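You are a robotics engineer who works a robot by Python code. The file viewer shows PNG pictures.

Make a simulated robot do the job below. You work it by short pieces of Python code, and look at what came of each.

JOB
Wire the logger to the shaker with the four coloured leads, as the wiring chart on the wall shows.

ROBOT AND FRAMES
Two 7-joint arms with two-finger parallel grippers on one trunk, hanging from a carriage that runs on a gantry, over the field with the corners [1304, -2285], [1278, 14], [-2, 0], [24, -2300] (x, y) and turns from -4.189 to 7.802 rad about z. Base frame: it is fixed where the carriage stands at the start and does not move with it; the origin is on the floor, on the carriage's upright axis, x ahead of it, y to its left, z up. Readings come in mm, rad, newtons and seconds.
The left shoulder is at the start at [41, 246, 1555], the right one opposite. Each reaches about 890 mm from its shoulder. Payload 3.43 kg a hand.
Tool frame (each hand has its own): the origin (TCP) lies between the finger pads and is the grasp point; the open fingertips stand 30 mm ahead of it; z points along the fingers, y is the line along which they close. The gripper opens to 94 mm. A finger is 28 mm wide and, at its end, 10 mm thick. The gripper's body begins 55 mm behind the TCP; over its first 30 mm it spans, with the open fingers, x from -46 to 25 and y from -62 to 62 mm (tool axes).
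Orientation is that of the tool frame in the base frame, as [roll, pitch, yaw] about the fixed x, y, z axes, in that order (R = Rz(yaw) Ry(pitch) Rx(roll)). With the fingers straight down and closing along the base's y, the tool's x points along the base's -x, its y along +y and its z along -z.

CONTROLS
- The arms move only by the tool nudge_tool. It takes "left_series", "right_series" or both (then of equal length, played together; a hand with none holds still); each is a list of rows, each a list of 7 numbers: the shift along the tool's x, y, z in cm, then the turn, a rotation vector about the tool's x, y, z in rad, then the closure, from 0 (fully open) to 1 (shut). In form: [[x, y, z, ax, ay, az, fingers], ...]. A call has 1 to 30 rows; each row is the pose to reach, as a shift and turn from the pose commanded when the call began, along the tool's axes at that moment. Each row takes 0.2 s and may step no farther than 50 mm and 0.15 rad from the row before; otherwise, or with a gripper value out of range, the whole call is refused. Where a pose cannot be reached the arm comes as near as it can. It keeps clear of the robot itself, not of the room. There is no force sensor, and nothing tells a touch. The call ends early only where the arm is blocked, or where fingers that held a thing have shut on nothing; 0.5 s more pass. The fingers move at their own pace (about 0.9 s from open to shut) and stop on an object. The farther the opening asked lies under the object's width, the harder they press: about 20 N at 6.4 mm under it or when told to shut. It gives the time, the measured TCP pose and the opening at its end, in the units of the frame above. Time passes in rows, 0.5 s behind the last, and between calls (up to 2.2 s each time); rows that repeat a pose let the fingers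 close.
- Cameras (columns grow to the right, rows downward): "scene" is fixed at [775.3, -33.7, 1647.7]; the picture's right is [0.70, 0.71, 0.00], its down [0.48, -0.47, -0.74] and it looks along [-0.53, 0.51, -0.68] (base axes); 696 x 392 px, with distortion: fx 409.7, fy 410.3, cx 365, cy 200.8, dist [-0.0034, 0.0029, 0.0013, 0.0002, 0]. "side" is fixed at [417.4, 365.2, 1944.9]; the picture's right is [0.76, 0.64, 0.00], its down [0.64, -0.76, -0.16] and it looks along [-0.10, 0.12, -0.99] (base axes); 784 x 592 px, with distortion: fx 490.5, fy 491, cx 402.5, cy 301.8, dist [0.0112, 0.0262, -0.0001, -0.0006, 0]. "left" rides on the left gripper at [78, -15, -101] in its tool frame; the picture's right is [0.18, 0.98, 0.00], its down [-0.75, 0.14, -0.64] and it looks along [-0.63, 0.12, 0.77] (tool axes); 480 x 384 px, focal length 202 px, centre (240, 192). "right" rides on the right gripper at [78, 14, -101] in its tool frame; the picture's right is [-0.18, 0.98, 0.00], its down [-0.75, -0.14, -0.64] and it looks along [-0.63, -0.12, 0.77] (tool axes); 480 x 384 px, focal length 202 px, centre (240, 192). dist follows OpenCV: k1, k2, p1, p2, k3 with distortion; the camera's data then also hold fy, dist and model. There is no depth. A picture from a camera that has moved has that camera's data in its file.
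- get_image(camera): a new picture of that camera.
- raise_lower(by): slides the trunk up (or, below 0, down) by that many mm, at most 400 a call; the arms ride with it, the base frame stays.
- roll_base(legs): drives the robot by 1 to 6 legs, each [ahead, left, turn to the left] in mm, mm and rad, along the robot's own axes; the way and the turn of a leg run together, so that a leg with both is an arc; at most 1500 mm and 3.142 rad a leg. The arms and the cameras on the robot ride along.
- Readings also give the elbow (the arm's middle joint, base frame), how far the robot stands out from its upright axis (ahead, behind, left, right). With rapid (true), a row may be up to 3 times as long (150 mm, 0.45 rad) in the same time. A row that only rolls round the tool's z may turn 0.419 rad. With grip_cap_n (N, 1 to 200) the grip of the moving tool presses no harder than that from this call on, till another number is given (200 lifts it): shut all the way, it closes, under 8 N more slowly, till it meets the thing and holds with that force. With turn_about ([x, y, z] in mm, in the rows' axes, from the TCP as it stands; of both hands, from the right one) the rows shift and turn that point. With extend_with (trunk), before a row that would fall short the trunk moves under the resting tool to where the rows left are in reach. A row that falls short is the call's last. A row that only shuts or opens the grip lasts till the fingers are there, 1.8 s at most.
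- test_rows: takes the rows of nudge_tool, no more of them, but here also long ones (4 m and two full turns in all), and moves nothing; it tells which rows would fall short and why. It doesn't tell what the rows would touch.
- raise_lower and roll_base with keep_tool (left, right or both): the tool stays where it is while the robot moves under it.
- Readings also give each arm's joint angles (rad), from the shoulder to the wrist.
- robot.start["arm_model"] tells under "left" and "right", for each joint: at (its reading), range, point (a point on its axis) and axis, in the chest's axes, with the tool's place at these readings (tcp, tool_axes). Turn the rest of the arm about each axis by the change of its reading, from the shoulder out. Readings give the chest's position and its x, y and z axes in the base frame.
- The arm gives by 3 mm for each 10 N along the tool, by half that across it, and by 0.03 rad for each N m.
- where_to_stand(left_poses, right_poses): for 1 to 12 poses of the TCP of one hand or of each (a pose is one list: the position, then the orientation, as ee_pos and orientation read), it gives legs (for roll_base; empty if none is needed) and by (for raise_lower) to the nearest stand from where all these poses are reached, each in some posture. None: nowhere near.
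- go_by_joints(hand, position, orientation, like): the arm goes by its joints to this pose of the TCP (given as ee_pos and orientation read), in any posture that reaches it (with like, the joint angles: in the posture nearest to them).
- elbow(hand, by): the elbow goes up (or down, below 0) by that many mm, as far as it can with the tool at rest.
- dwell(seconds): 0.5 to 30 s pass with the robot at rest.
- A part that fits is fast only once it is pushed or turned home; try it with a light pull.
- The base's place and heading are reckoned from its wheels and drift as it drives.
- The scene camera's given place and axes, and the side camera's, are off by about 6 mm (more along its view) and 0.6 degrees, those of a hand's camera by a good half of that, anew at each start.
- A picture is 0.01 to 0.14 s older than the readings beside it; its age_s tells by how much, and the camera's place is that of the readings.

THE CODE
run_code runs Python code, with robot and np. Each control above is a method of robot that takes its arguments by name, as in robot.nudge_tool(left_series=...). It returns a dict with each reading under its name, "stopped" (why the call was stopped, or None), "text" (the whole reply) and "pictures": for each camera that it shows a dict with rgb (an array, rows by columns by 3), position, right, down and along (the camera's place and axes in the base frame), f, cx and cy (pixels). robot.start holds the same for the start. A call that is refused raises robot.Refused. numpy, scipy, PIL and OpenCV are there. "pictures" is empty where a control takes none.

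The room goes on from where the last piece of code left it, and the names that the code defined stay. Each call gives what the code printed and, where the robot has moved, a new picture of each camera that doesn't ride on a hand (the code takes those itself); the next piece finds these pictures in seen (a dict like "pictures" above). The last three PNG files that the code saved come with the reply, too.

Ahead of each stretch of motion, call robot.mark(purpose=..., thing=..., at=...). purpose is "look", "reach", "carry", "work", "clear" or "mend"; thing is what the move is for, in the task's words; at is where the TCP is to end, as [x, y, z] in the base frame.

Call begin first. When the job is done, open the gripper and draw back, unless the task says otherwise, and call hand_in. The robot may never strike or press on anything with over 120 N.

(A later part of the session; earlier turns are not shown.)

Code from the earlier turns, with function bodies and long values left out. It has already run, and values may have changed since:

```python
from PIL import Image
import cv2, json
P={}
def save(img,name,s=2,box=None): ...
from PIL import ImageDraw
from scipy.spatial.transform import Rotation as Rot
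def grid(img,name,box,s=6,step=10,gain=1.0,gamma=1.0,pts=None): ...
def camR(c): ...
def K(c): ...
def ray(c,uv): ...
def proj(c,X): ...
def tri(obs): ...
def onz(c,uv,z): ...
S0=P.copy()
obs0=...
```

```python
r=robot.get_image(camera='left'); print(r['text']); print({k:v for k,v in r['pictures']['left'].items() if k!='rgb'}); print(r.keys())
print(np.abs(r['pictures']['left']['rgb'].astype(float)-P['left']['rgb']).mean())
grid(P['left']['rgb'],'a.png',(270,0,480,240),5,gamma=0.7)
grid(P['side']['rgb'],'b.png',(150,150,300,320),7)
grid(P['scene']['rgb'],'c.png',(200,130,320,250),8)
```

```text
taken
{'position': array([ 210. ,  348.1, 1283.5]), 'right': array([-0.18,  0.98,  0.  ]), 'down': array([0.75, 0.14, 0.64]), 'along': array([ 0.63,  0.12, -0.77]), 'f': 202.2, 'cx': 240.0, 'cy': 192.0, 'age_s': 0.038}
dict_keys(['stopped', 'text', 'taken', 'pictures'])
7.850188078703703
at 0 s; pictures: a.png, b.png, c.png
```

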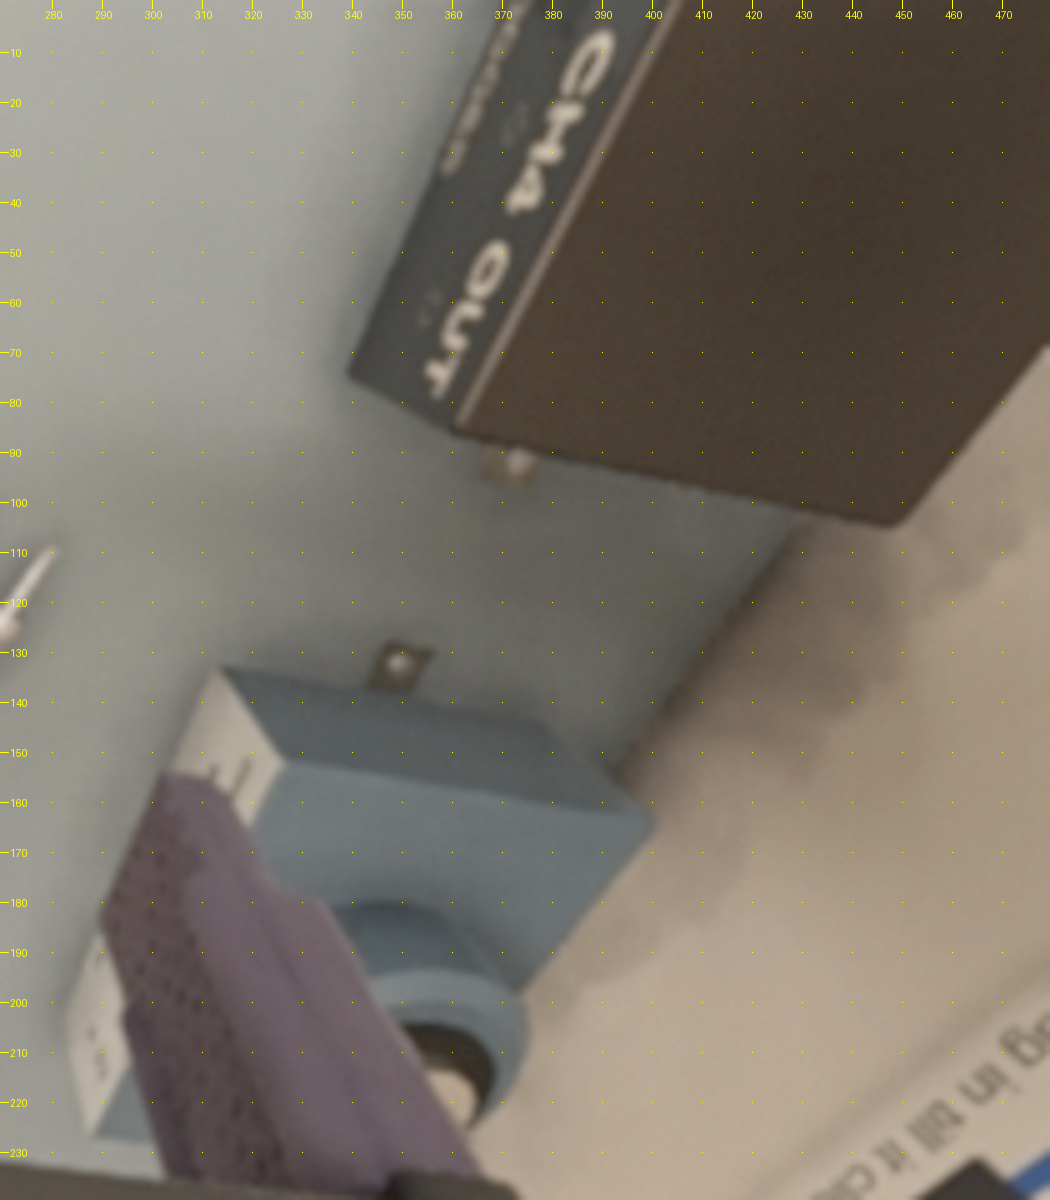

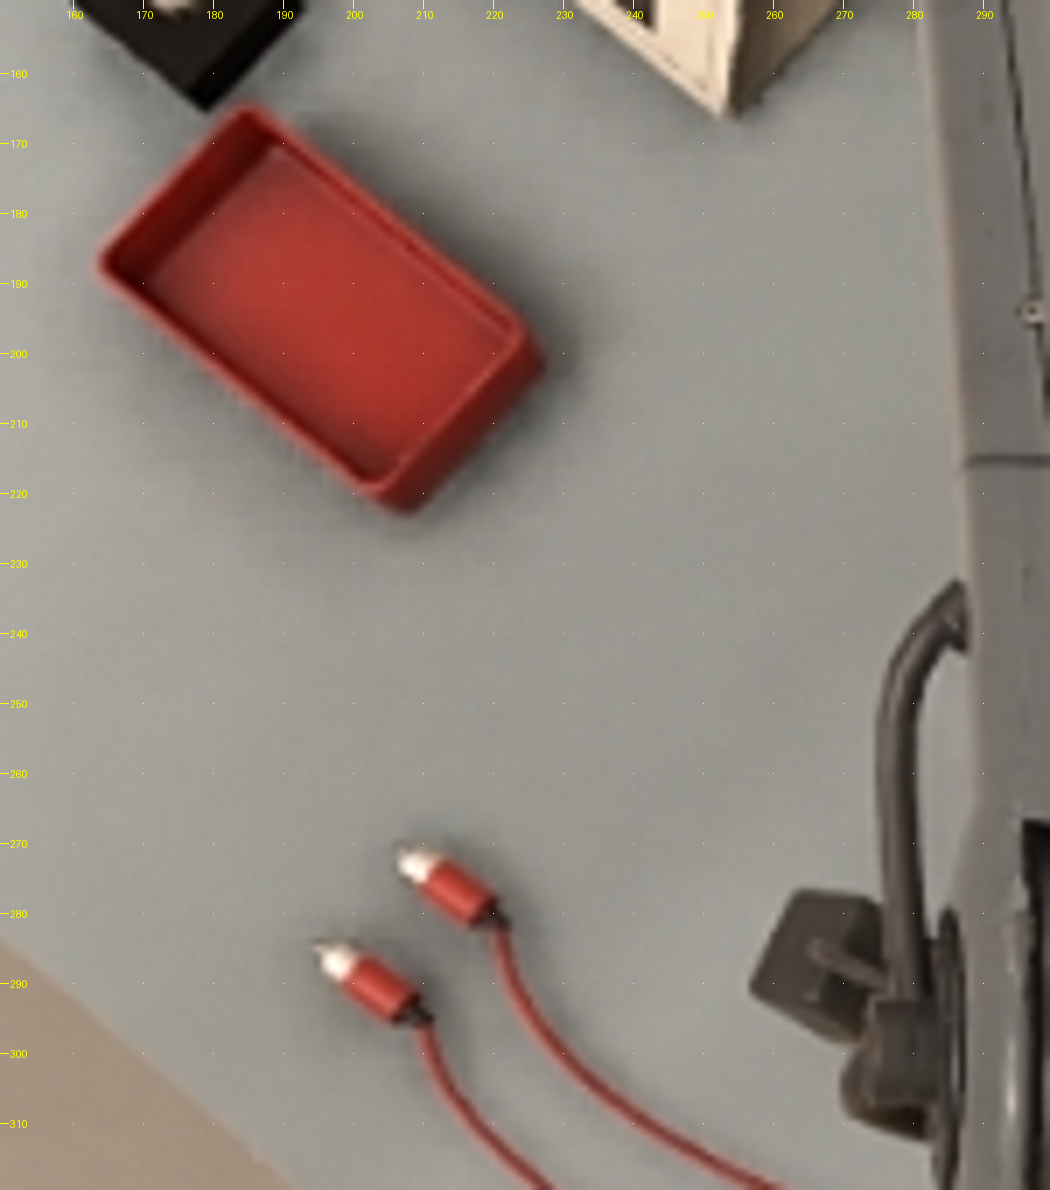

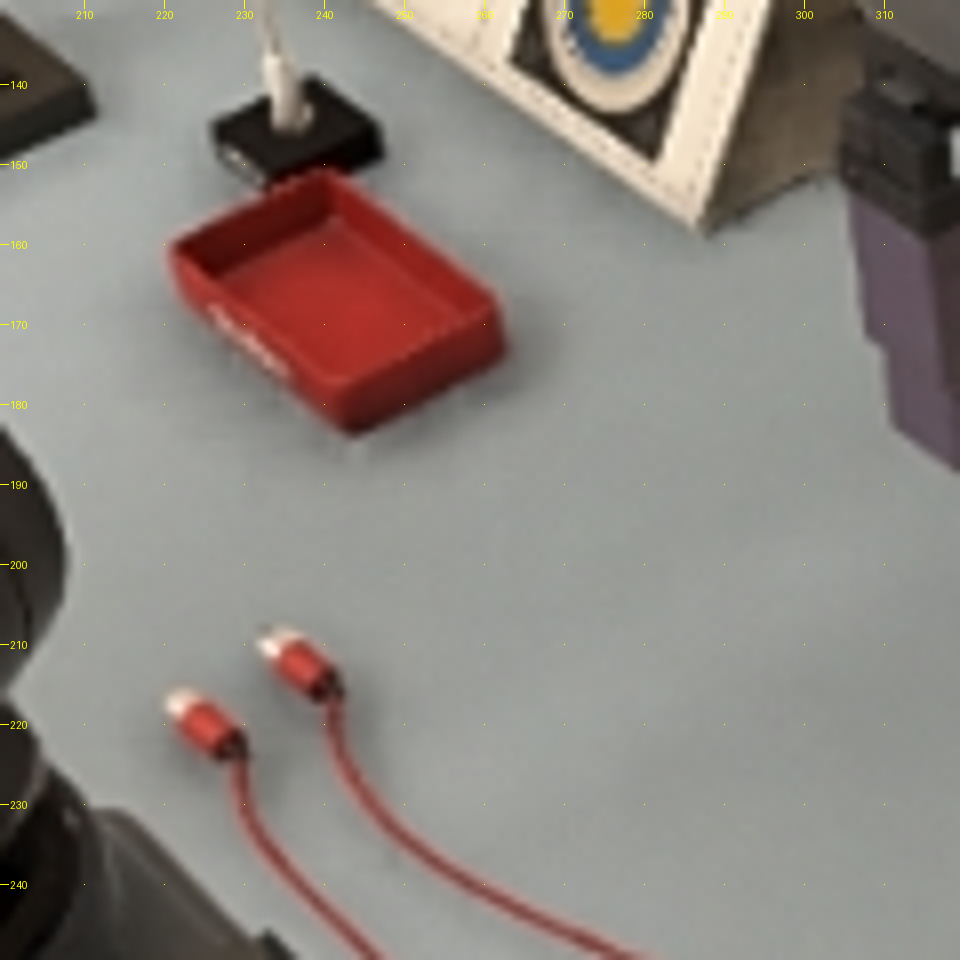

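```python
from scipy.optimize import least_squares
obs0.update({
'r1b':dict(side=(209,294.2),scene=(229,223)),
'r2b':dict(side=(220,280.7),scene=(240.8,215.4)),
'Lfrt':dict(side=(393.6,260.5),scene=(384.7,197),left=(360.5,86.2)),
'Lfrb':dict(side=(393.8,269.5),scene=(383.5,220),left=(338.7,74.7)),
'Lbrt':dict(side=(440.5,205.7),scene=(423,170),left=(449,105.5)),
'Lblt':dict(side=(355.3,138.7)),
'Lflt':dict(scene=(324.7,158)),
'Sflt':dict(side=(436,294.5),scene=(418.7,219.2),left=(326.5,152)),
'Sflb':dict(side=(433,302),scene=(415.3,242.8),left=(313,132.5)),
'Sfrt':dict(side=(519.5,362.2),scene=(495.8,270.5),left=(287.5,226.8)),
'Sfrb':dict(side=(509.3,363.8),scene=(488.3,293)),
'Sblt':dict(side=(482,237.7),scene=(457,189),left=(401.5,163.5)),
'Sbrt':dict(side=(564.5,303),scene=(532.5,232.5)),
'scL':dict(side=(420.3,247.7),scene=(406,207.8),left=(373,92)),
'scS':dict(side=(449.2,271),left=(349,132.3)),
'scS2':dict(side=(537.5,340.5),scene=(512,277)),
'card':dict(side=(253,166.7),scene=(287.5,159)),
'cube':dict(side=(510,290),scene=(482,197.5)),
})
def corr(c,p):
    c=dict(c);R=camR(c);U,_,Vt=np.linalg.svd(R);R=U@Vt
    c['position']=c['position']+R@p[:3];R=R@Rot.from_rotvec(p[3:]).as_matrix()
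    c['right'],c['down'],c['along']=R.T;return c
names=[k for k in obs0 if len(obs0[k])>1]
cams=['scene','side','left','right']
X0=np.array([tri([(S0[c],uv) for c,uv in obs0[k].items()])[0] for k in names])
def res(v):
    C={c:corr(S0[c],v[6*i:6*i+6]) for i,c in enumerate(cams)};X=v[24:].reshape(-1,3);o=[]
    for k,x in zip(names,X):
        for c,uv in obs0[k].items(): o+=list((proj(C[c],x)[0]-uv)/0.4)
    for i,s in enumerate([1,1,.55,.55]): o+=list(v[6*i:6*i+3]/(np.array([3.5,3.5,6])*s))+list(v[6*i+3:6*i+6]/(.006*s))
    D=dict(zip(names,X))
    for g in (['g1b','g2b','b1b','b2b','r1b','r2b','y1b','y2b'],['Lfrb','Sflb','Sfrb','card'],['Sflt','Sfrt','Sblt','Sbrt'],['Lfrt','Lbrt']):
        z=np.array([D[k][2] for k in g]);o+=list((z-z.mean())/.5)
    return np.array(o)
s=least_squares(res,np.r_[np.zeros(24),X0.ravel()],loss='soft_l1')
print(s.x[:24].reshape(4,6)*[1,1,1,57,57,57],s.cost)
C0={c:corr(S0[c],s.x[6*i:6*i+6]) for i,c in enumerate(cams)}
CP={c:s.x[6*i:6*i+6] for i,c in enumerate(cams)}
D=dict(zip(names,s.x[24:].reshape(-1,3)))
for k in D: print(k,D[k])
print('Lblt',onz(C0['side'],(355.3,138.7),D['Lfrt'][2]),'Lflt',onz(C0['scene'],(324.7,158),D['Lfrt'][2]))
def onplane(c,uv,p,n):
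    o,d=ray(c,uv);return o+d*((p-o)@n)/(d@n)
u=D['Sfrt']-D['Sflt'];n=np.array([-u[1],u[0],0]);n/=np.linalg.norm(n);print(n)
for uv in [(426,238),(445.8,251.3),(462.5,262.7),(480,274.6)]: print(onplane(C0['scene'],uv,D['Sflt'],n))
u=D['Lfrt']-onz(C0['scene'],(324.7,158),D['Lfrt'][2]);n=np.array([-u[1],u[0],0]);n/=np.linalg.norm(n);print(n)
for uv in [(376.3,204),(364,196),(352.3,188)]: print(onplane(C0['scene'],uv,D['Lfrt'],n))
for uv in [(615,333),(458,543),(60,205)]: print('table',onz(C0['side'],uv,D['Sflb'][2]))
```

```text
[[-1.79 -0.77 -3.53  0.08 -0.29  0.09]
 [ 0.99  0.73  2.42 -0.23  0.14  0.3 ]
 [ 0.39  2.65  1.43 -0.11  0.08 -0.09]
 [-0.59 -2.56 -0.84  0.1  -0.02 -0.12]] 21.898867436954163
g1b [301.87 233.49 871.67]
g2b [295.98 270.92 871.76]
b1b [408.03 317.41 871.48]
b2b [386.93 349.96 871.73]
y1b [373.24 394.66 871.89]
y2b [386.24 431.4  871.94]
y1t [316.99 414.82 871.59]
y2t [328.51 452.48 871.17]
b1t [374.36 295.07 869.67]
b2t [352.87 327.06 869.91]
g1t [261.43 225.47 863.15]
g2t [255.54 263.66 863.8 ]
r1b [-25.43 234.02 871.76]
r2b [-27.8  271.7  871.79]
Lfrt [251.83 539.67 950.93]
Lfrb [251.56 538.69 866.66]
Lbrt [251.25 693.34 951.02]
Sflt [364.38 540.74 949.41]
Sflb [364.36 538.13 866.52]
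Sfrt [579.89 540.62 949.4 ]
Sfrb [579.02 539.44 866.69]
Sblt [361.88 695.8  949.27]
Sbrt [577.75 695.54 949.35]
scL [265.67 614.09 871.55]
scS [348.93 615.44 865.83]
scS2 [594.17 617.46 868.53]
card [-153.71  516.77  866.61]
cube [ 470.33  620.71 1037.16]
Lblt [ 16.16 692.46 950.93] Lflt [ 18.42 536.42 950.93]
[0. 1. 0.]
[392.31 540.72 904.05]
[452.61 540.69 904.88]
[500.63 540.66 904.98]
[548.28 540.64 905.23]
[-0.01  1.    0.  ]
[222.92 539.27 905.97]
[176.56 538.62 905.31]
[130.52 537.98 906.12]
table [715.49 740.22 866.52]
table [721.26 182.98 866.52]
table [-421.61  170.21  866.52]
at 0 s; pictures: none, as the robot has not moved
```

```python
AM=robot.start['arm_model']
def fk(q,h='left',full=False):
    m=AM[h];R=np.eye(3);t=np.zeros(3);pts=[]
    for i in range(7):
        p=np.array(m['point'][i]);a=np.array(m['axis'][i]);a=a/np.linalg.norm(a)
        pts.append(R@p+t)
        Ri=Rot.from_rotvec(a*(q[i]-m['at'][i])).as_matrix()
        t=t+R@(p-Ri@p);R=R@Ri
    P_=R@np.array(m['tcp'])+t;RR=R@np.array(m['tool_axes']).T
    return (P_,RR,np.array(pts)) if full else (P_,RR)
def toolR(head,tilt):
    # head: direction of the plug's tip (deg); tilt: hand leans back from the tip
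    a=np.radians(head);t=np.radians(tilt);d=np.array([np.cos(a),np.sin(a),0]);up=np.array([0,0,1.])
    z=-up*np.cos(t)+d*np.sin(t);x=-d*np.cos(t)-up*np.sin(t)
    return np.array([x,np.cross(z,x),z]).T
def ik(p,R,q0,h='left',chest=np.array([0.4,.9,1554.7]),w=0.02):
    lo,hi=np.array(AM[h]['range']).T
    def f(q):
        P_,RR=fk(q,h);return np.r_[(P_+chest-p)/100,Rot.from_matrix(RR@R.T).as_rotvec()*2,w*((q-(lo+hi)/2)/(hi-lo)*2)**3]
    s=least_squares(f,np.clip(q0,lo+1e-3,hi-1e-3),bounds=(lo,hi));return s.x,np.linalg.norm(s.fun[:6])
q0=np.array(AM['left']['at']);q0[6]=-1
T={'grey':([360,400,895],160),'blue':([395,310,895],214),'green':([285,230,895],191),'red':([-45,232,895],184),'CH1':([39,515,927],90),'OUT':([223,515,927],90),'Z':([548,515,927],90)}
for dz in (0,-100):
  for k,(p,hd) in T.items():
    ch=np.array([.4,.9,1554.7+dz]);q,e=ik(np.array(p),toolR(hd,15),q0,chest=ch);print(dz,k,q,round(e,3),fk(q,full=True)[2][3]+ch)
# finger shape in the tool frame
R0=Rot.from_euler('xyz',robot.start['left_orientation']).as_matrix();p0=np.array(robot.start['left_ee_pos'])
ct=dict(S0['left']);ct['position']=np.array([78,-15,-101.])
for k in ('right','down','along'): ct[k]=R0.T@S0['left'][k]
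print(camR(ct).round(4).tolist())
for uv in [(166.5,129.5),(167,164),(160,180)]: print(onplane(ct,uv,np.array([0,-47,0]),np.array([0,1,0])))
for uv in [(302,154),(289.5,182),(294,204)]: print(onplane(ct,uv,np.array([0,47,0]),np.array([0,1,0])))
def shot(cam='left',n=6):
    L=[robot.get_image(camera=cam)['pictures'][cam] for i in range(n)]
    c=dict(L[-1]);c['rgb']=np.mean([l['rgb'].astype(float) for l in L],0);return c
V0=shot()
grid(V0['rgb'],'a.png',(70,110,380,250),4,gamma=.6,pts=proj(ct,[[x,y,z] for x in (-14,14) for y in (-47,47) for z in (30,0)]))
```

```text
0 grey [ 0.81  0.7  -1.66  0.99 -1.03 -0.19 -1.63] 0.0 [ 240.25  441.38 1359.65]
0 blue [ 0.82  0.6  -1.61  0.93 -0.99 -0.01 -0.69] 0.0 [ 256.31  412.23 1350.14]
0 green [ 0.7   0.65 -1.63  1.36 -1.   -0.33 -0.77] 0.0 [ 226.44  425.87 1332.98]
0 red [-0.16  0.91 -1.39  1.82 -0.39 -0.87 -1.31] 0.0 [   9.22  495.56 1324.43]
0 CH1 [ 0.58  1.32 -2.26  1.76  0.06 -0.65 -3.  ] 0.001 [  82.25  569.66 1455.01]
0 OUT [ 0.7   1.22 -1.86  1.6  -0.52 -0.54 -2.87] 0.0 [ 125.42  555.6  1439.24]
0 Z [ 0.97  0.32 -2.57  0.2  -0.56  0.49 -2.53] 0.143 [ 293.87  338.88 1347.19]
-100 grey [ 1.09  0.9  -1.86  1.42 -1.13 -0.15 -1.38] 0.0 [ 244.03  493.62 1338.54]
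-100 blue [ 1.06  0.81 -1.78  1.38 -1.05  0.   -0.43] 0.0 [ 260.45  471.53 1324.56]
-100 green [ 1.01  0.78 -1.85  1.74 -1.08 -0.27 -0.47] 0.0 [ 258.06  463.12 1307.42]
-100 red [-0.16  1.08 -1.39  2.17 -0.53 -1.02 -1.12] 0.0 [  17.09  532.28 1270.7 ]
-100 CH1 [-1.15  1.76 -0.53  2.08  0.09 -0.69 -3.  ] 0.021 [  95.8   582.71 1449.85]
-100 OUT [ 0.46  1.47 -1.39  1.91 -0.77 -0.61 -2.85] 0.0 [  73.98  581.09 1399.45]
-100 Z [ 1.28  0.6  -2.2   0.73 -0.91  0.12 -2.8 ] 0.0 [ 317.2   416.67 1352.92]
[[0.1834, -0.7541, -0.6306], [0.983, 0.1398, 0.1187], [-0.0014, -0.6417, 0.7669]]
[ 25.29 -47.     8.67]
[  3.82 -47.     6.23]
[  2.35 -47.    -8.44]
[ 9.9  47.   38.63]
[-18.46  47.    39.42]
[-21.69  47.    14.93]
at 0 s; pictures: a.png
```

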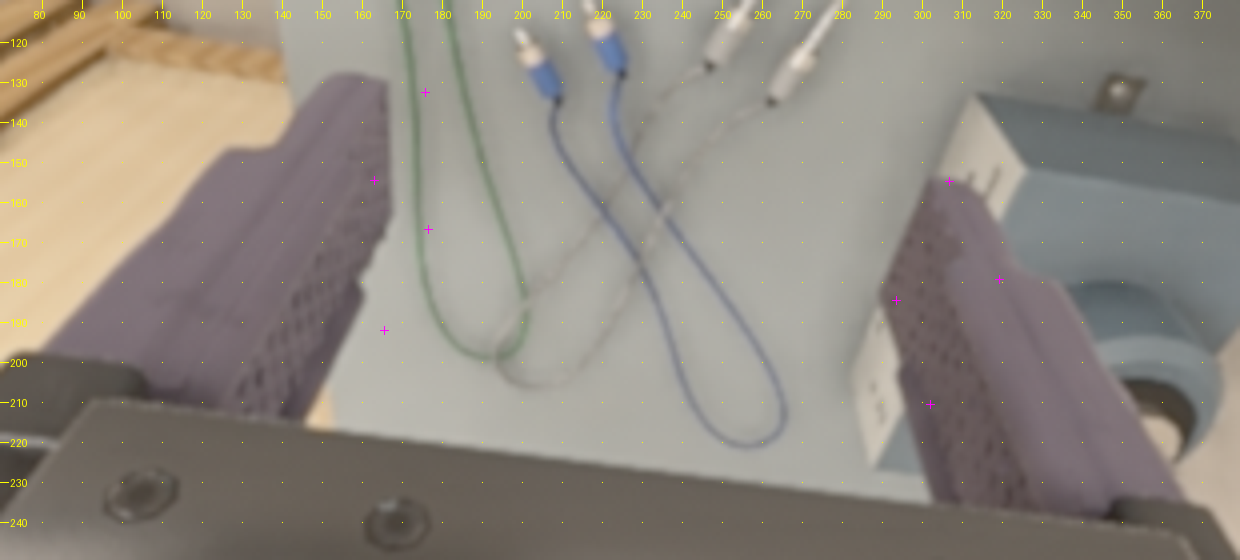

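```python
R0r=Rot.from_euler('xyz',robot.start['right_orientation']).as_matrix()
cr=dict(S0['right']);cr['position']=np.array([78,14,-101.])
for k in ('right','down','along'): cr[k]=R0r.T@S0['right'][k]
print(camR(cr).round(4).tolist())
V0r=shot('right')
grid(V0r['rgb'],'a.png',(70,110,420,300),3.5,gamma=.6,pts=proj(cr,[[x,y,z] for x in (-14,14) for y in (-47,47) for z in (30,0)]))
print('wall thing',[onplane(C0['side'],uv,np.array([0,740,0]),np.array([0,1,0])) for uv in [(370,0),(455,0),(398,35),(628,207),(570,251)]])
print('probe base',onz(C0['scene'],(187,143),875),'stand',onz(C0['scene'],(237,147),870))
b=onz(C0['scene'],(187,143),875);print('probe top',onplane(C0['scene'],(172,93),b,np.array([.7,-.7,0])))
print('card top',onplane(C0['scene'],(238,30),np.array([0,620,0]),np.array([0,1,0])))
print('screen',onz(C0['side'],(420,515),0),onz(C0['side'],(365,590),0))
def ikb(p,R,q0,h,base,hd,z):
    Rb=Rot.from_euler('z',hd).as_matrix();c=np.array([*base,z])
    q,e=ik(Rb.T@(np.array(p)-c),Rb.T@R,q0,h,chest=np.zeros(3));return q,e,Rb@fk(q,h,True)[2][3]+c
for base,hd,z in (((120,-5),1.571,1475),((60,-5),1.571,1475),((130,-5),1.75,1475)):
  for k,(p,h_) in T.items():
    q,e,el=ikb(p,toolR(h_,15),np.array(AM['right']['at']),'right',base,hd,z);print(base,k,q,round(e,3),el)
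grid(S0['scene']['rgb'],'b.png',(40,0,340,200),4,step=20)
```

```text
[[-0.1843, -0.7547, -0.6295], [0.9828, -0.1415, -0.118], [-0.0, -0.6406, 0.7678]]
wall thing [array([  48.76,  740.  , 1321.67]), array([ 187.46,  740.  , 1426.91]), array([  99.61,  740.  , 1294.59]), array([ 507.99,  740.  , 1299.54]), array([ 508.4 ,  740.  , 1066.62])]
probe base [-449.57  326.73  875.  ] stand [-319.04  435.93  870.  ]
probe top [-443.38  332.92 1056.7 ]
card top [-500.93  620.   1155.1 ]
screen [794.92  20.96   0.  ] [ 803.49 -305.34    0.  ]
(120, -5) grey [ 0.   -0.12  0.44  1.51 -1.05 -1.4  -0.62] 0.0 [ 338.69   64.99 1137.22]
(120, -5) blue [-0.12 -0.28  0.55  1.7  -0.53 -1.71 -2.2 ] 0.0 [ 288.1    22.49 1144.1 ]
(120, -5) green [ 0.42  0.87 -1.34  1.9  -0.84 -0.6   0.38] 0.0 [ 606.35  139.44 1257.8 ]
(120, -5) red [ 0.26 -0.04 -1.15  1.33 -0.82 -1.09  0.33] 0.0 [ 323.33  135.2  1152.69]
(120, -5) CH1 [ 0.65 -0.14 -0.96  0.85 -0.6  -1.12  1.5 ] 0.0 [ 294.82  251.46 1222.37]
(120, -5) OUT [ 0.41  0.22 -0.63  1.29 -0.76 -1.18  1.34] 0.0 [ 421.91  191.55 1178.1 ]
(120, -5) Z [ 0.23  0.33  0.24  1.21 -0.84 -1.12  0.54] 0.0 [ 484.44  135.83 1172.33]
(60, -5) grey [ 0.07 -0.16  0.66  1.48 -0.98 -1.48 -0.9 ] 0.0 [ 270.69   83.88 1140.18]
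(60, -5) blue [-0.01 -0.25  0.76  1.63 -0.7  -1.75 -2.22] 0.0 [ 243.84   54.02 1141.08]
(60, -5) green [ 0.35  1.01 -1.26  1.9  -0.8  -0.5   0.26] 0.0 [ 577.29  114.43 1285.38]
(60, -5) red [ 0.18  0.1  -1.05  1.5  -0.89 -1.12  0.3 ] 0.0 [ 313.03  111.36 1143.52]
(60, -5) CH1 [ 0.59  0.01 -0.9   1.04 -0.69 -1.15  1.52] 0.0 [ 286.73  239.28 1203.6 ]
(60, -5) OUT [ 0.33  0.28 -0.48  1.35 -0.79 -1.17  1.22] 0.0 [ 384.93  168.24 1172.  ]
(60, -5) Z [ 0.28  0.36  0.37  1.08 -0.81 -1.1   0.36] 0.0 [ 436.97  149.05 1182.34]
(130, -5) grey [-0.06 -0.2   0.69  1.63 -1.09 -1.41 -0.66] 0.001 [ 316.08   73.62 1138.37]
(130, -5) blue [-0.15 -0.37  0.78  1.8  -0.55 -1.7  -2.25] 0.0 [ 269.12   34.6  1151.54]
(130, -5) green [ 0.17  0.98 -1.16  1.98 -0.72 -0.65  0.37] 0.0 [ 617.19  172.83 1266.99]
(130, -5) red [ 0.29  0.05 -1.14  1.4  -0.83 -1.07  0.51] 0.0 [ 334.1   184.93 1153.43]
(130, -5) CH1 [ 0.56  0.03 -0.84  1.06 -0.64 -1.21  1.59] 0.0 [ 316.44  271.31 1199.13]
(130, -5) OUT [ 0.22  0.29 -0.41  1.46 -0.73 -1.25  1.31] 0.0 [ 430.54  192.59 1161.32]
(130, -5) Z [ 0.05  0.27  0.57  1.37 -0.88 -1.18  0.49] 0.0 [ 462.03  139.92 1154.76]
at 0 s; pictures: a.png, b.png
```

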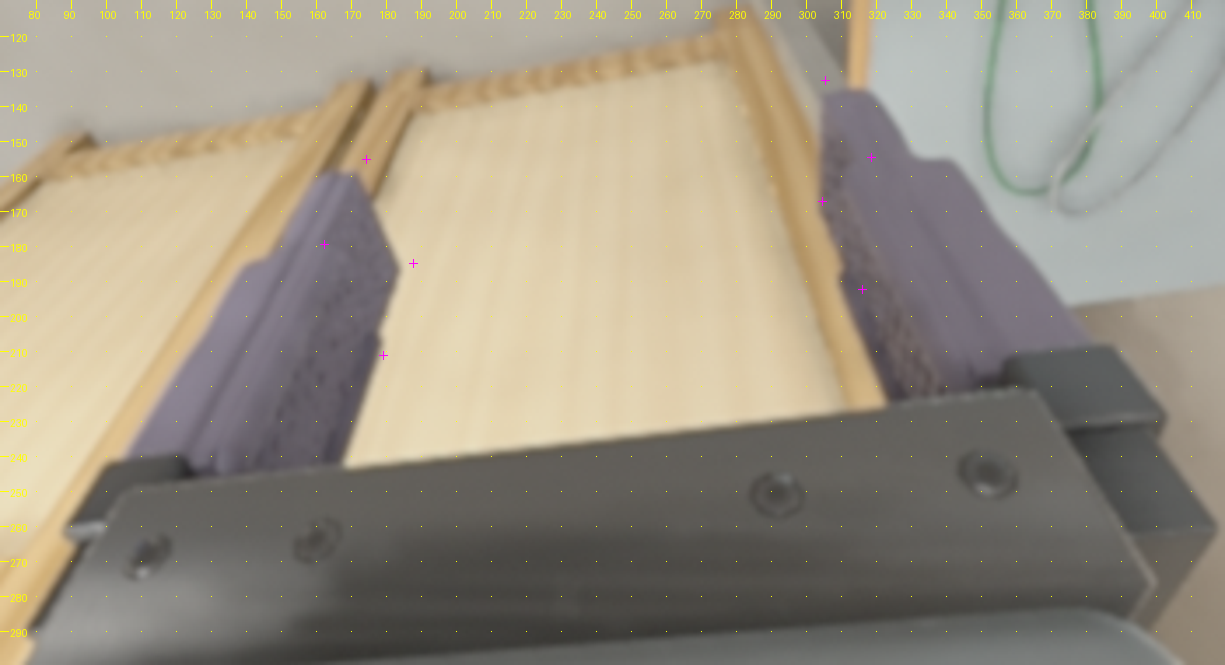

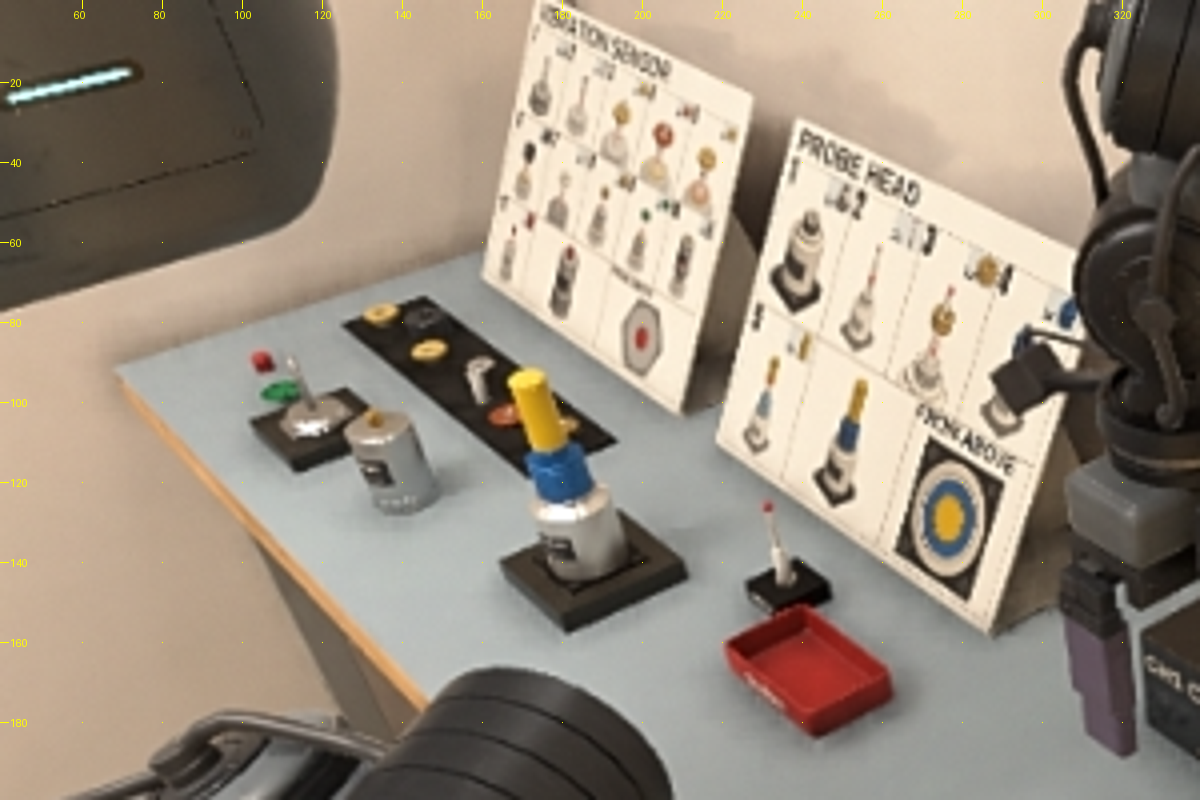

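```python
lo,hi=np.array(AM['left']['range']).T
def scan(p,R,base,hd,z,n=14,seed=0):
    Rb=Rot.from_euler('z',hd).as_matrix();c=np.array([*base,z]);p=Rb.T@(np.array(p)-c);R=Rb.T@R
    out=[];rng=np.random.default_rng(seed)
    for i in range(n):
        q0=rng.uniform(lo,hi);q0[6]=rng.uniform(-3,-1)
        def f(q):
            P_,RR=fk(q);m=np.minimum(q-lo,hi-q);return np.r_[(P_-p)/50,Rot.from_matrix(RR@R.T).as_rotvec()*4,0.02*np.exp(-m*4)]
        s=least_squares(f,q0,bounds=(lo,hi),max_nfev=60)
        if np.linalg.norm(s.fun[:6])<.01 and s.x[6]<0: out.append((np.minimum(s.x-lo,hi-s.x).min(),s.x,Rb@fk(s.x,full=True)[2][3]+c))
    return max(out,key=lambda o:o[0]) if out else None
T['DRIVE']=([392,515,927],90)
import time;t0=time.time()
for base,hd,z in (((0,0),0,1455),((0,0),0,1385),((150,0),0,1480)):
    for k in ('CH1','OUT','DRIVE','Z','red'):
        p,h_=T[k];print(base,z,k,scan(p,toolR(h_,15),base,hd,z,n=5))
print(time.time()-t0)
```

```text
(0, 0) 1455 CH1 (np.float64(0.32628126732034435), array([ 0.85, -0.05,  2.24,  2.04,  0.88, -1.04, -1.75]), array([ 282.06,  253.43, 1216.07]))
(0, 0) 1455 OUT (np.float64(0.27358385521302564), array([ 1.25, -0.13,  2.25,  1.91,  0.66, -0.55, -1.57]), array([ 355.31,  227.2 , 1328.69]))
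(0, 0) 1455 DRIVE (np.float64(0.30482345210734296), array([ 1.31,  1.08, -2.13,  1.49, -0.89, -0.3 , -2.7 ]), array([ 213.9 ,  531.64, 1391.63]))
(0, 0) 1455 Z (np.float64(0.4516626154738012), array([ 1.26,  0.05,  2.09,  0.79,  0.77,  0.26, -1.  ]), array([ 355.96,  290.4 , 1336.89]))
(0, 0) 1455 red (np.float64(0.34126304543486174), array([-0.63,  1.  , -0.85,  2.17, -0.56, -1.06, -1.37]), array([ -62.02,  518.61, 1278.6 ]))
(0, 0) 1385 CH1 (np.float64(0.2723599843856812), array([ 1.15,  0.3 ,  2.29,  2.23,  1.14, -0.89, -2.45]), array([ 321.58,  367.67, 1237.71]))
(0, 0) 1385 OUT (np.float64(0.3459025902543891), array([-0.69,  1.78, -0.26,  2.1 , -0.76, -0.51, -2.66]), array([ 102.56,  579.36, 1413.69]))
(0, 0) 1385 DRIVE (np.float64(0.32949522259614605), array([ 1.48,  1.19, -2.11,  1.65, -1.07, -0.32, -2.67]), array([ 188.15,  550.96, 1354.97]))
(0, 0) 1385 Z (np.float64(0.36508104668879227), array([ 1.44, -0.04,  2.11,  1.06,  0.79,  0.25, -1.15]), array([ 374.65,  260.86, 1325.62]))
(0, 0) 1385 red (np.float64(0.11552556086697141), array([ 2.63,  2.02,  2.21,  2.4 , -0.84, -1.13, -0.98]), array([ -27.38,  540.55, 1228.31]))
(150, 0) 1480 CH1 None
(150, 0) 1480 OUT (np.float64(0.30023286415317463), array([ 0.89, -0.1 ,  2.26,  1.97,  0.71, -0.95, -1.57]), array([ 442.21,  236.12, 1251.92]))
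(150, 0) 1480 DRIVE (np.float64(0.2609914859248883), array([ 1.2 , -0.14,  2.26,  1.81,  0.62, -0.51, -1.47]), array([ 499.24,  222.91, 1340.14]))
(150, 0) 1480 Z (np.float64(0.3022809319325628), array([ 1.26,  1.01, -2.15,  1.4 , -0.83, -0.27, -2.7 ]), array([ 377.51,  519.21, 1402.31]))
(150, 0) 1480 red (np.float64(0.5642702704364064), array([-0.43,  0.98, -1.65,  1.95,  0.4 , -0.92, -1.79]), array([  97.63,  510.57, 1286.86]))
4.192503213882446
at 0 s; pictures: none, as the robot has not moved
```

```python
def fam(p,R,base,hd,z,j7,q0):
    Rb=Rot.from_euler('z',hd).as_matrix();c=np.array([*base,z]);p=Rb.T@(np.array(p)-c);R=Rb.T@R
    def f(q):
        P_,RR=fk(np.r_[q,j7]);return np.r_[(P_-p)/50,Rot.from_matrix(RR@R.T).as_rotvec()*4]
    s=least_squares(f,np.clip(q0[:6],lo[:6]+1e-3,hi[:6]-1e-3),bounds=(lo[:6],hi[:6]));q=np.r_[s.x,j7]
    return q,np.linalg.norm(s.fun),Rb@fk(q,full=True)[2][3]+c
for hd in (0,-.3):
 for z in (1555,1455,1400):
  for tilt in (15,):
    for j7 in (-3,-2.9,-2.8,-2.7):
        b=min([fam(T['CH1'][0],toolR(90,tilt),(0,0),hd,z,j7,np.array(q)) for q in ([.58,1.32,-2.26,1.76,.06,-.65],[-.7,1.78,-.5,2.1,0,-.5],[1.5,1.3,-2.4,2,0,-.6])],key=lambda o:o[1])
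        print(hd,z,tilt,b[0],round(b[1],3),b[2])
def rows_from(p0,R0,poses):
    return [[*(R0.T@(np.array(p)-p0)/10),*Rot.from_matrix(R0.T@R).as_rotvec(),g] for p,R,g in poses]
poses=[([310,380,1100],toolR(-80,5),.5),([330,390,1050],toolR(-160,10),.5),([360,400,1000],toolR(160,15),.5),([360,400,895],toolR(160,15),.5),([223,480,927],toolR(90,15),.5),([131,515,927],toolR(90,15),.5),([39,480,927],toolR(90,15),.5),([39,520,927],toolR(90,15),.5)]
rw=[[float(x) for x in r] for r in rows_from(p0,R0,poses)]
try: print(robot.test_rows(left_series=rw)['text'])
except Exception as e: print(e)
LP=[[*map(float,p),*map(float,Rot.from_matrix(toolR(h,15)).as_euler('xyz'))] for p,h in T.values()]
print(robot.where_to_stand(left_poses=LP)['text'])
```

```text
0 1555 15 [ 0.59  1.32 -2.27  1.75  0.06 -0.65 -3.  ] 0.0 [  82.49  568.67 1455.3 ]
0 1555 15 [ 0.82  1.25 -2.57  1.75  0.09 -0.65 -2.9 ] 0.004 [ 111.3   562.48 1451.98]
0 1555 15 [ 0.84  1.22 -2.57  1.75  0.   -0.67 -2.8 ] 0.218 [ 120.81  558.47 1446.88]
0 1555 15 [ 0.86  1.18 -2.57  1.74 -0.09 -0.69 -2.7 ] 0.418 [ 131.    553.56 1441.07]
0 1455 15 [-1.15  1.76 -0.53  2.08  0.09 -0.69 -3.  ] 0.043 [  95.65  581.77 1450.24]
0 1455 15 [-1.15  1.79 -0.5   2.09 -0.   -0.67 -2.9 ] 0.232 [ 105.95  579.94 1454.33]
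0 1455 15 [-1.15  1.82 -0.47  2.1  -0.09 -0.67 -2.8 ] 0.43 [ 115.12  577.98 1457.9 ]
0 1455 15 [-1.15  1.84 -0.44  2.11 -0.18 -0.66 -2.7 ] 0.636 [ 123.25  575.99 1461.02]
0 1400 15 [-0.88  1.92 -0.89  2.23  0.21 -0.68 -3.  ] 0.0 [ 124.52  572.66 1444.82]
0 1400 15 [-1.15  2.04 -0.72  2.23  0.3  -0.69 -2.9 ] 0.029 [ 171.3   558.32 1432.77]
0 1400 15 [-1.15  2.06 -0.69  2.24  0.21 -0.69 -2.8 ] 0.194 [ 180.1   554.12 1435.83]
0 1400 15 [-1.15  2.08 -0.64  2.24  0.1  -0.69 -2.7 ] 0.362 [ 187.22  550.52 1438.06]
-0.3 1555 15 [-0.49  1.29 -1.42  1.68  0.32 -0.61 -3.  ] 0.0 [ 152.71  541.82 1442.81]
-0.3 1555 15 [-0.15  1.29 -1.83  1.68  0.36 -0.64 -2.9 ] 0.0 [ 179.11  533.74 1433.48]
-0.3 1555 15 [ 0.14  1.25 -2.19  1.68  0.4  -0.66 -2.8 ] 0.0 [ 203.62  522.9  1422.96]
-0.3 1555 15 [ 0.34  1.19 -2.47  1.68  0.43 -0.69 -2.7 ] 0.0 [ 225.92  509.59 1411.46]
-0.3 1455 15 [ 0.49  1.52 -2.57  2.    0.51 -0.67 -3.  ] 0.074 [ 203.5   548.08 1413.27]
-0.3 1455 15 [ 0.54  1.52 -2.57  1.99  0.39 -0.69 -2.9 ] 0.326 [ 205.72  547.34 1412.5 ]
-0.3 1455 15 [-1.15  1.62 -0.8   2.03  0.23 -0.65 -2.8 ] 0.556 [ 213.7   546.9  1432.36]
-0.3 1455 15 [-1.15  1.64 -0.76  2.04  0.13 -0.66 -2.7 ] 0.763 [ 221.3   544.56 1434.89]
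-0.3 1400 15 [-1.15  1.72 -1.04  2.15  0.62 -0.66 -3.  ] 0.156 [ 238.94  538.56 1395.59]
-0.3 1400 15 [-1.15  1.76 -1.01  2.16  0.52 -0.65 -2.9 ] 0.339 [ 249.37  534.15 1399.61]
-0.3 1400 15 [-1.15  1.79 -0.97  2.17  0.42 -0.66 -2.8 ] 0.523 [ 258.61  529.85 1402.96]
-0.3 1400 15 [-1.15  1.81 -0.92  2.18  0.31 -0.67 -2.7 ] 0.705 [ 266.29  526.   1405.44]
left hand would fall short: row 3, 4 (row 3: joint 5, 7 at its end (1 is at the shoulder); short by 15.0 mm and 1.641 rad; another posture of the arm reaches the last pose; with extend_with the robot looks for a place from which the rows are in reach)
legs: [[75.0, 0.0, 0.0]]
by: -200.0
at 0 s; pictures: scene, side
```

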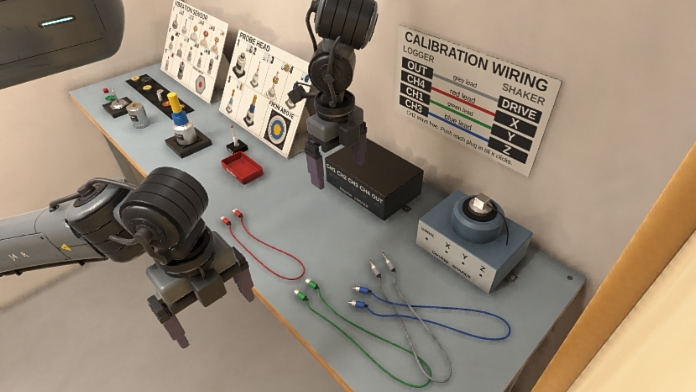

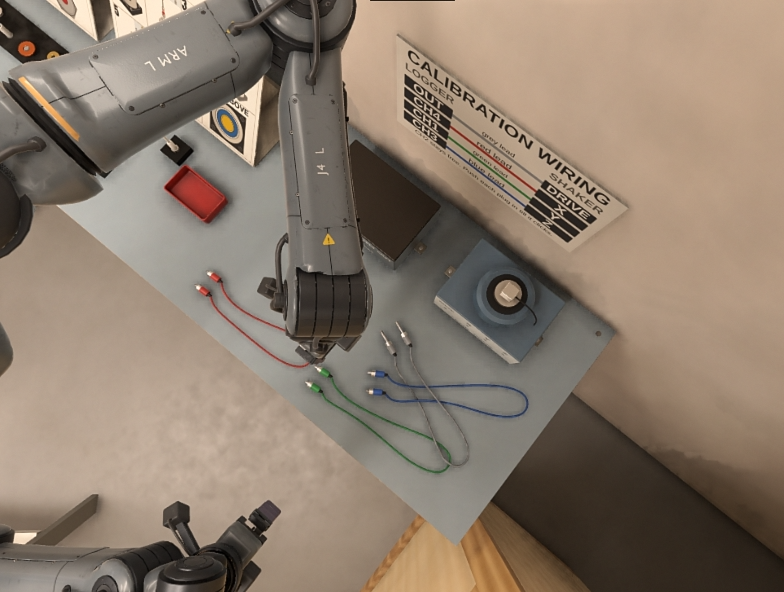

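```python
def best(p,R,base,hd,z,q0):
    Rb=Rot.from_euler('z',hd).as_matrix();c=np.array([*base,z]);p=Rb.T@(np.array(p)-c);R=Rb.T@R
    def f(q):
        P_,RR=fk(q);m=np.minimum(q-lo,hi-q);return np.r_[(P_-p)/50,Rot.from_matrix(RR@R.T).as_rotvec()*4,0.03*np.exp(-m*3)]
    s=least_squares(f,np.clip(q0,lo+.01,hi-.01),bounds=(lo,hi),max_nfev=50)
    ok=np.linalg.norm(s.fun[:6])<.02
    return (np.minimum(s.x-lo,hi-s.x).min() if ok else -1),s.x,Rb@fk(s.x,full=True)[2][3]+c
t0=time.time()
for base,hd,z,qq in (((0,0),0,1455,[1.25,-.1,2.2,1.9,.66,-.55,-1.5]),((100,-150),0,1455,[.5,.2,1.6,1.6,.6,-1,-.5]),((200,-200),0,1455,[.5,.2,1.6,1.6,.6,-1,-.5]),((220,-130),0,1455,[.5,.2,1.6,1.6,.6,-1,-.5]),((250,-200),.35,1455,[.5,.2,1.6,1.6,.6,-1,-.5]),((100,-100),-.5,1455,[-.2,1.3,-1.5,1.6,0,-.6,-2.5]),((0,-150),-.8,1455,[-.2,1.3,-1.5,1.6,0,-.6,-2.5])):
    print(base,hd,z);q=np.array(qq)
    qo=best(T['OUT'][0],toolR(90,15),base,hd,z,q)[1]
    for k in ('OUT','CH1','Z','grey','blue','green','red'):
        p,h_=T[k];q=qo.copy();q[6]+=np.radians(h_-90);m,q,el=best(p,toolR(h_,15),base,hd,z,q);print('   ',k,round(m,2),q,el)
print(time.time()-t0)
```

```text
(0, 0) 0 1455
    OUT 0.27 [ 1.24 -0.13  2.25  1.91  0.67 -0.56 -1.57] [ 354.65  225.83 1327.27]
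    CH1 0.33 [ 0.85 -0.05  2.24  2.04  0.88 -1.04 -1.75] [ 281.52  252.6  1215.5 ]
    Z 0.44 [ 1.21  0.04  1.94  0.74  0.87  0.17 -0.87] [ 351.14  288.44 1324.08]
    grey 0.15 [ 1.34 -0.25  2.28  1.49  0.78  0.09 -0.04] [ 360.34  186.26 1357.4 ]
    blue 0.13 [ 1.36 -0.27  2.32  1.4   0.97  0.06  0.99] [ 360.57  178.29 1363.58]
    green -1 [ 1.44 -0.4   2.57  1.74  0.76 -0.03  0.49] [ 352.38  129.64 1387.42]
    red -1 [ 0.84 -0.4   2.57  2.14  0.93 -0.95 -0.09] [ 259.59  129.64 1222.78]
(100, -150) 0 1455
    OUT 0.39 [ 0.08 -0.01  1.28  1.64  0.72 -1.34 -0.45] [ 174.71  122.06 1117.57]
    CH1 0.52 [ 0.23  0.11  1.92  1.62  0.76 -1.34 -1.16] [ 206.33  164.35 1128.37]
    Z 0.69 [ 0.33  0.44  0.47  0.96  0.01 -1.32  0.98] [ 262.78  252.73 1179.04]
    grey 0.32 [-0.15  0.19  0.52  1.54  0.38 -1.68  1.89] [ 117.41  176.43 1125.18]
    blue 0.15 [-0.07  0.13  0.4   1.53  0.75 -1.85  2.56] [ 146.84  152.34 1119.54]
    green 0.23 [-0.47  0.04  0.22  1.91  0.74 -1.78  2.39] [  14.56  118.27 1139.55]
    red 0.19 [ 0.47 -0.2   2.37  1.97  1.   -1.11 -0.16] [ 273.15   49.98 1145.37]
(200, -200) 0 1455
    OUT 0.55 [ 0.19  0.15  1.65  1.5   0.72 -1.31 -0.83] [ 299.91  127.89 1130.24]
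    CH1 0.43 [ 0.07  0.31  2.14  1.36  0.41 -1.35 -0.99] [ 246.03  175.94 1140.57]
    Z 0.68 [ 0.19  0.37  0.76  1.12  0.23 -1.32  0.53] [ 322.03  188.28 1156.98]
    grey 0.32 [ 0.86  0.09  1.89  1.47  1.15 -0.43 -0.29] [ 486.65  106.99 1228.72]
    blue 0.18 [-0.2   0.06  0.67  1.64  0.62 -1.83  2.43] [ 195.6    84.85 1119.94]
    green 0.28 [ 1.03 -0.1   2.28  1.93  1.01 -0.5  -0.04] [ 521.09   36.1  1263.63]
    red 0.27 [ 0.14 -0.13  2.29  1.74  0.92 -1.28  0.  ] [ 266.02   26.11 1116.39]
(220, -130) 0 1455
    OUT 0.41 [ 0.27  0.01  1.76  1.71  0.9  -1.3  -1.14] [ 345.19  150.21 1127.4 ]
    CH1 0.32 [ 0.15  0.24  2.25  1.54  0.59 -1.4  -1.3 ] [ 289.38  219.4  1132.17]
    Z 0.59 [ 0.12  0.19  0.7   1.37  0.71 -1.37  0.14] [ 324.47  200.76 1131.85]
    grey 0.36 [ 0.98 -0.04  2.08  1.72  1.01 -0.43 -0.4 ] [ 533.1   129.41 1252.58]
    blue 0.31 [ 1.16 -0.02  2.26  1.77  1.07 -0.29  0.39] [ 563.67  132.73 1302.53]
    green 0.14 [ 1.06 -0.26  2.41  2.06  0.89 -0.61  0.05] [ 538.63   50.07 1271.35]
    red 0.01 [ 0.23 -0.21  2.55  1.84  0.49 -1.3   0.2 ] [ 312.07   64.11 1122.87]
(250, -200) 0.35 1455
    OUT 0.46 [ 0.12  0.06  1.16  1.53  0.45 -1.35 -0.4 ] [ 234.39  109.65 1122.47]
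    CH1 0.65 [ 0.25  0.25  1.7   1.39  0.64 -1.32 -1.16] [ 234.2   176.8  1142.92]
    Z 0.71 [ 0.4   0.31  0.32  1.    0.16 -1.29  0.65] [ 307.22  202.99 1172.27]
    grey 0.22 [ 0.82 -0.19  1.55  1.38  1.2  -0.44 -0.18] [ 447.14  100.18 1224.44]
    blue 0.17 [-0.09  0.14  0.27  1.57  0.63 -1.83  2.47] [ 183.12   97.84 1119.54]
    green 0.29 [-0.51  0.09  0.19  1.93  0.66 -1.72  2.17] [  60.93   30.83 1146.29]
    red 0.34 [ 0.35 -0.04  2.13  1.78  1.13 -1.08 -0.44] [ 292.89   93.43 1130.45]
(100, -100) -0.5 1455
    OUT 0.3 [-0.35  1.52 -1.86  1.69  0.54 -0.38 -2.7 ] [ 393.08  404.3  1414.49]
    CH1 0.29 [-0.57  1.1  -2.11  1.42  0.99 -0.57 -2.71] [ 296.26  403.22 1313.47]
    Z 0.29 [-0.42  1.61 -0.86  1.33 -0.41  0.03 -2.71] [ 428.88  387.69 1438.34]
    grey 0.77 [-0.05  1.61 -1.47  1.74 -0.31 -0.08 -1.38] [ 418.05  393.92 1437.66]
    blue 0.71 [ 0.01  1.6  -1.41  1.8  -0.29  0.04 -0.43] [ 420.54  392.29 1433.95]
    green 0.44 [-0.05  1.48 -1.45  2.07 -0.3  -0.4  -0.74] [ 414.23  390.43 1394.91]
    red 0.62 [-0.53  0.91 -1.86  1.81  0.74 -0.67 -1.41] [ 263.77  375.44 1260.01]
(0, -150) -0.8 1455
    OUT 0.56 [-0.59  1.27 -1.95  1.28  0.74 -0.25 -2.23] [ 372.91  270.53 1353.77]
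    CH1 0.38 [-0.77  0.88 -2.06  1.07  0.97 -0.51 -2.26] [ 255.73  288.3  1294.36]
    Z 0.66 [-0.25  1.37 -1.68  0.69  0.18  0.49 -2.19] [ 419.12  239.54 1361.21]
    grey 0.87 [-0.28  1.52 -1.68  1.38  0.16  0.25 -1.11] [ 434.28  239.47 1409.25]
    blue 0.94 [-0.21  1.57 -1.63  1.47  0.23  0.36 -0.16] [ 441.53  234.91 1424.41]
    green 0.65 [-0.2   1.57 -1.62  1.86  0.1  -0.07 -0.62] [ 441.98  234.41 1423.96]
    red 0.58 [-0.57  0.91 -1.88  1.73  0.79 -0.52 -1.1 ] [ 291.01  262.17 1266.04]
2.221824884414673
at 0 s; pictures: none, as the robot has not moved
```

```python
out=[]
for hd in (-.4,-.55,-.7):
  for bx in (15,70,130):
    for by in (-30,-90,-150):
      for z in (1490,1430):
        qo=best(T['OUT'][0],toolR(90,15),(bx,by),hd,z,np.array([-.2,1.3,-1.5,1.6,0,-.6,-2.5]))[1];ms=[]
        for k in ('OUT','CH1','DRIVE','Z','blue','green','red'):
            p,h_=T[k];q=qo.copy();q[6]+=np.radians(h_-90);ms.append(best(p,toolR(h_,15),(bx,by),hd,z,q)[0])
        out.append((min(ms),hd,bx,by,z,np.array(ms)))
for hd in (-.4,-.55,-.7):
    for o in sorted([o for o in out if o[1]==hd],key=lambda o:-o[0])[:4]: print(round(o[0],2),*o[1:])
```

```text
0.24 -0.4 130 -150 1430 [0.25 0.28 0.35 0.24 0.7  0.41 0.58]
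0.23 -0.4 70 -150 1490 [0.3  0.35 0.23 0.23 0.96 0.66 0.71]
0.23 -0.4 70 -90 1490 [0.24 0.23 0.27 0.23 0.89 0.59 0.68]
0.22 -0.4 15 -90 1490 [0.27 0.22 0.23 0.25 0.78 0.67 0.59]
0.4 -0.55 15 -150 1490 [0.48 0.49 0.42 0.4  1.09 0.72 0.71]
0.4 -0.55 130 -150 1490 [0.48 0.43 0.47 0.4  0.89 0.62 0.57]
0.39 -0.55 130 -150 1430 [0.41 0.39 0.46 0.44 0.71 0.43 0.51]
0.38 -0.55 70 -150 1490 [0.48 0.52 0.46 0.38 0.98 0.65 0.64]
0.51 -0.7 15 -90 1490 [0.56 0.52 0.6  0.51 0.95 0.63 0.69]
0.48 -0.7 70 -90 1490 [0.54 0.48 0.6  0.55 0.86 0.58 0.63]
0.46 -0.7 15 -150 1490 [0.67 0.46 0.68 0.61 1.03 0.73 0.64]
0.42 -0.7 130 -30 1490 [0.42 0.43 0.53 0.57 0.67 0.49 0.57]
at 0 s; pictures: none, as the robot has not moved
```

```python
def bestR(p,R,base,hd,z,q0):
    Rb=Rot.from_euler('z',hd).as_matrix();c=np.array([*base,z]);p=Rb.T@(np.array(p)-c);R=Rb.T@R
    def f(q):
        P_,RR=fk(q,'right');m=np.minimum(q-lo,hi-q);return np.r_[(P_-p)/50,Rot.from_matrix(RR@R.T).as_rotvec()*4,0.03*np.exp(-m*3)]
    s=least_squares(f,np.clip(q0,lo+.01,hi-.01),bounds=(lo,hi),max_nfev=50)
    ok=np.linalg.norm(s.fun[:6])<.02
    return (np.minimum(s.x-lo,hi-s.x).min() if ok else -1),s.x,Rb@fk(s.x,'right',full=True)[2][3]+c
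for base,hd,z in (((90,-20),1.571,1480),((90,-20),1.571,1440),((60,-20),1.4,1470),((120,-20),1.4,1470)):
    print(base,hd,z)
    for k in ('OUT','CH1','Z','grey','blue','green','red'):
        p,h_=T[k];m,q,el=bestR(p,toolR(h_,15),base,hd,z,np.array([.4,.6,-1,1.5,-.8,-.9,1.5-np.radians(h_-90)*.8]));print('   ',k,round(m,2),q,el)
print([onz(C0['right'],uv,0) for uv in [(92,148),(172,135),(280,113)]])
print(tri([(C0['side'],(95,497)),(C0['right'],(3,75))]))
grid(S0['side']['rgb'],'a.png',(340,0,500,50),6)
```

```text
(90, -20) 1.571 1480
    OUT 0.59 [ 0.53  0.31 -0.78  1.22 -0.88 -1.02  1.54] [ 420.1   206.76 1208.25]
    CH1 0.32 [ 0.71 -0.08 -1.01  0.83 -0.7  -1.04  1.6 ] [ 282.47  250.54 1235.59]
    Z 0.58 [ 0.61  0.83 -0.85  1.04 -0.89 -0.41  1.34] [ 569.42  178.46 1289.58]
    grey 0.5 [ 0.44  0.8  -0.94  1.44 -0.97 -0.41  0.51] [ 561.02  145.94 1257.85]
    blue 0.53 [ 0.78  0.97 -1.55  1.57 -0.93 -0.16 -0.13] [ 597.16  173.45 1324.71]
    green 0.65 [ 0.5   0.93 -1.42  1.86 -0.79 -0.51  0.35] [ 588.98  133.47 1282.56]
    red 0.45 [ 0.49  0.04 -1.39  1.35 -0.94 -0.87  0.68] [ 320.33  185.43 1183.11]
(90, -20) 1.571 1440
    OUT 0.41 [ 0.51  0.29 -0.63  1.31 -1.06 -1.14  1.61] [ 415.1   202.74 1164.05]
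    CH1 0.34 [ 0.67 -0.06 -0.88  0.98 -0.79 -1.19  1.6 ] [ 290.37  243.98 1188.  ]
    Z 0.49 [ 0.65  0.91 -0.88  1.17 -0.97 -0.41  1.46] [ 587.93  174.54 1271.15]
    grey 0.48 [ 0.58  0.9  -1.09  1.58 -0.98 -0.36  0.68] [ 583.48  159.48 1252.49]
    blue 0.46 [ 0.81  1.03 -1.51  1.69 -1.01 -0.17 -0.07] [ 611.3   166.89 1303.96]
    green 0.52 [ 0.69  0.98 -1.58  1.99 -0.82 -0.49  0.5 ] [ 601.12  155.4  1274.95]
    red 0.42 [ 0.74  0.03 -1.62  1.47 -1.04 -0.72  1.08] [ 316.06  248.24 1188.45]
(60, -20) 1.4 1470
    OUT 0.53 [ 0.76  0.23 -1.08  1.05 -0.93 -0.83  1.64] [ 400.2   208.62 1237.35]
    CH1 0.19 [ 0.7  -0.21 -0.98  0.74 -0.59 -1.05  1.35] [ 253.53  214.62 1232.44]
    Z 0.57 [ 0.67  0.48 -0.41  0.73 -0.9  -0.72  0.77] [ 490.15  161.58 1248.14]
    grey 0.52 [ 0.79  0.7  -1.34  1.31 -0.94 -0.25  0.55] [ 535.08  144.53 1277.78]
    blue 0.55 [ 1.07  0.79 -1.86  1.45 -0.92 -0.01 -0.14] [ 563.34  160.26 1336.22]
    green 0.57 [ 0.68  0.84 -1.52  1.79 -0.9  -0.43  0.31] [ 565.14   93.8  1278.05]
    red 0.4 [ 0.59  0.   -1.53  1.36 -1.01 -0.78  0.73] [ 311.27  170.86 1190.02]
(120, -20) 1.4 1470
    OUT 0.51 [ 0.79  0.11 -1.14  0.98 -0.91 -0.85  1.7 ] [ 420.06  224.07 1241.04]
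    CH1 -1 [ 0.71 -0.4  -0.93  0.52 -0.32 -1.04  1.1 ] [ 252.01  211.22 1252.35]
    Z 0.54 [ 0.81  0.58 -1.01  0.91 -0.92 -0.46  1.31] [ 570.27  173.   1277.09]
    grey 0.46 [ 0.68  0.59 -1.18  1.33 -1.01 -0.41  0.56] [ 565.08  143.97 1246.9 ]
    blue 0.54 [ 1.05  0.7  -1.85  1.5  -0.93 -0.08 -0.03] [ 602.75  177.76 1324.29]
    green 0.56 [ 0.72  0.71 -1.59  1.79 -0.91 -0.5   0.44] [ 593.97  123.96 1260.48]
    red 0.24 [ 0.27 -0.16 -1.16  1.2  -0.83 -1.1   0.18] [ 304.56   90.99 1155.87]
[array([  771.84, -1077.36,     0.  ]), array([ 783.49, -497.79,    0.  ]), array([770.34, 209.59,   0.  ])]
(array([ 272.31,   60.08, 1318.98]), [array([49.8,  1.1]), array([223.5,  99.2])])
at 0 s; pictures: a.png
```

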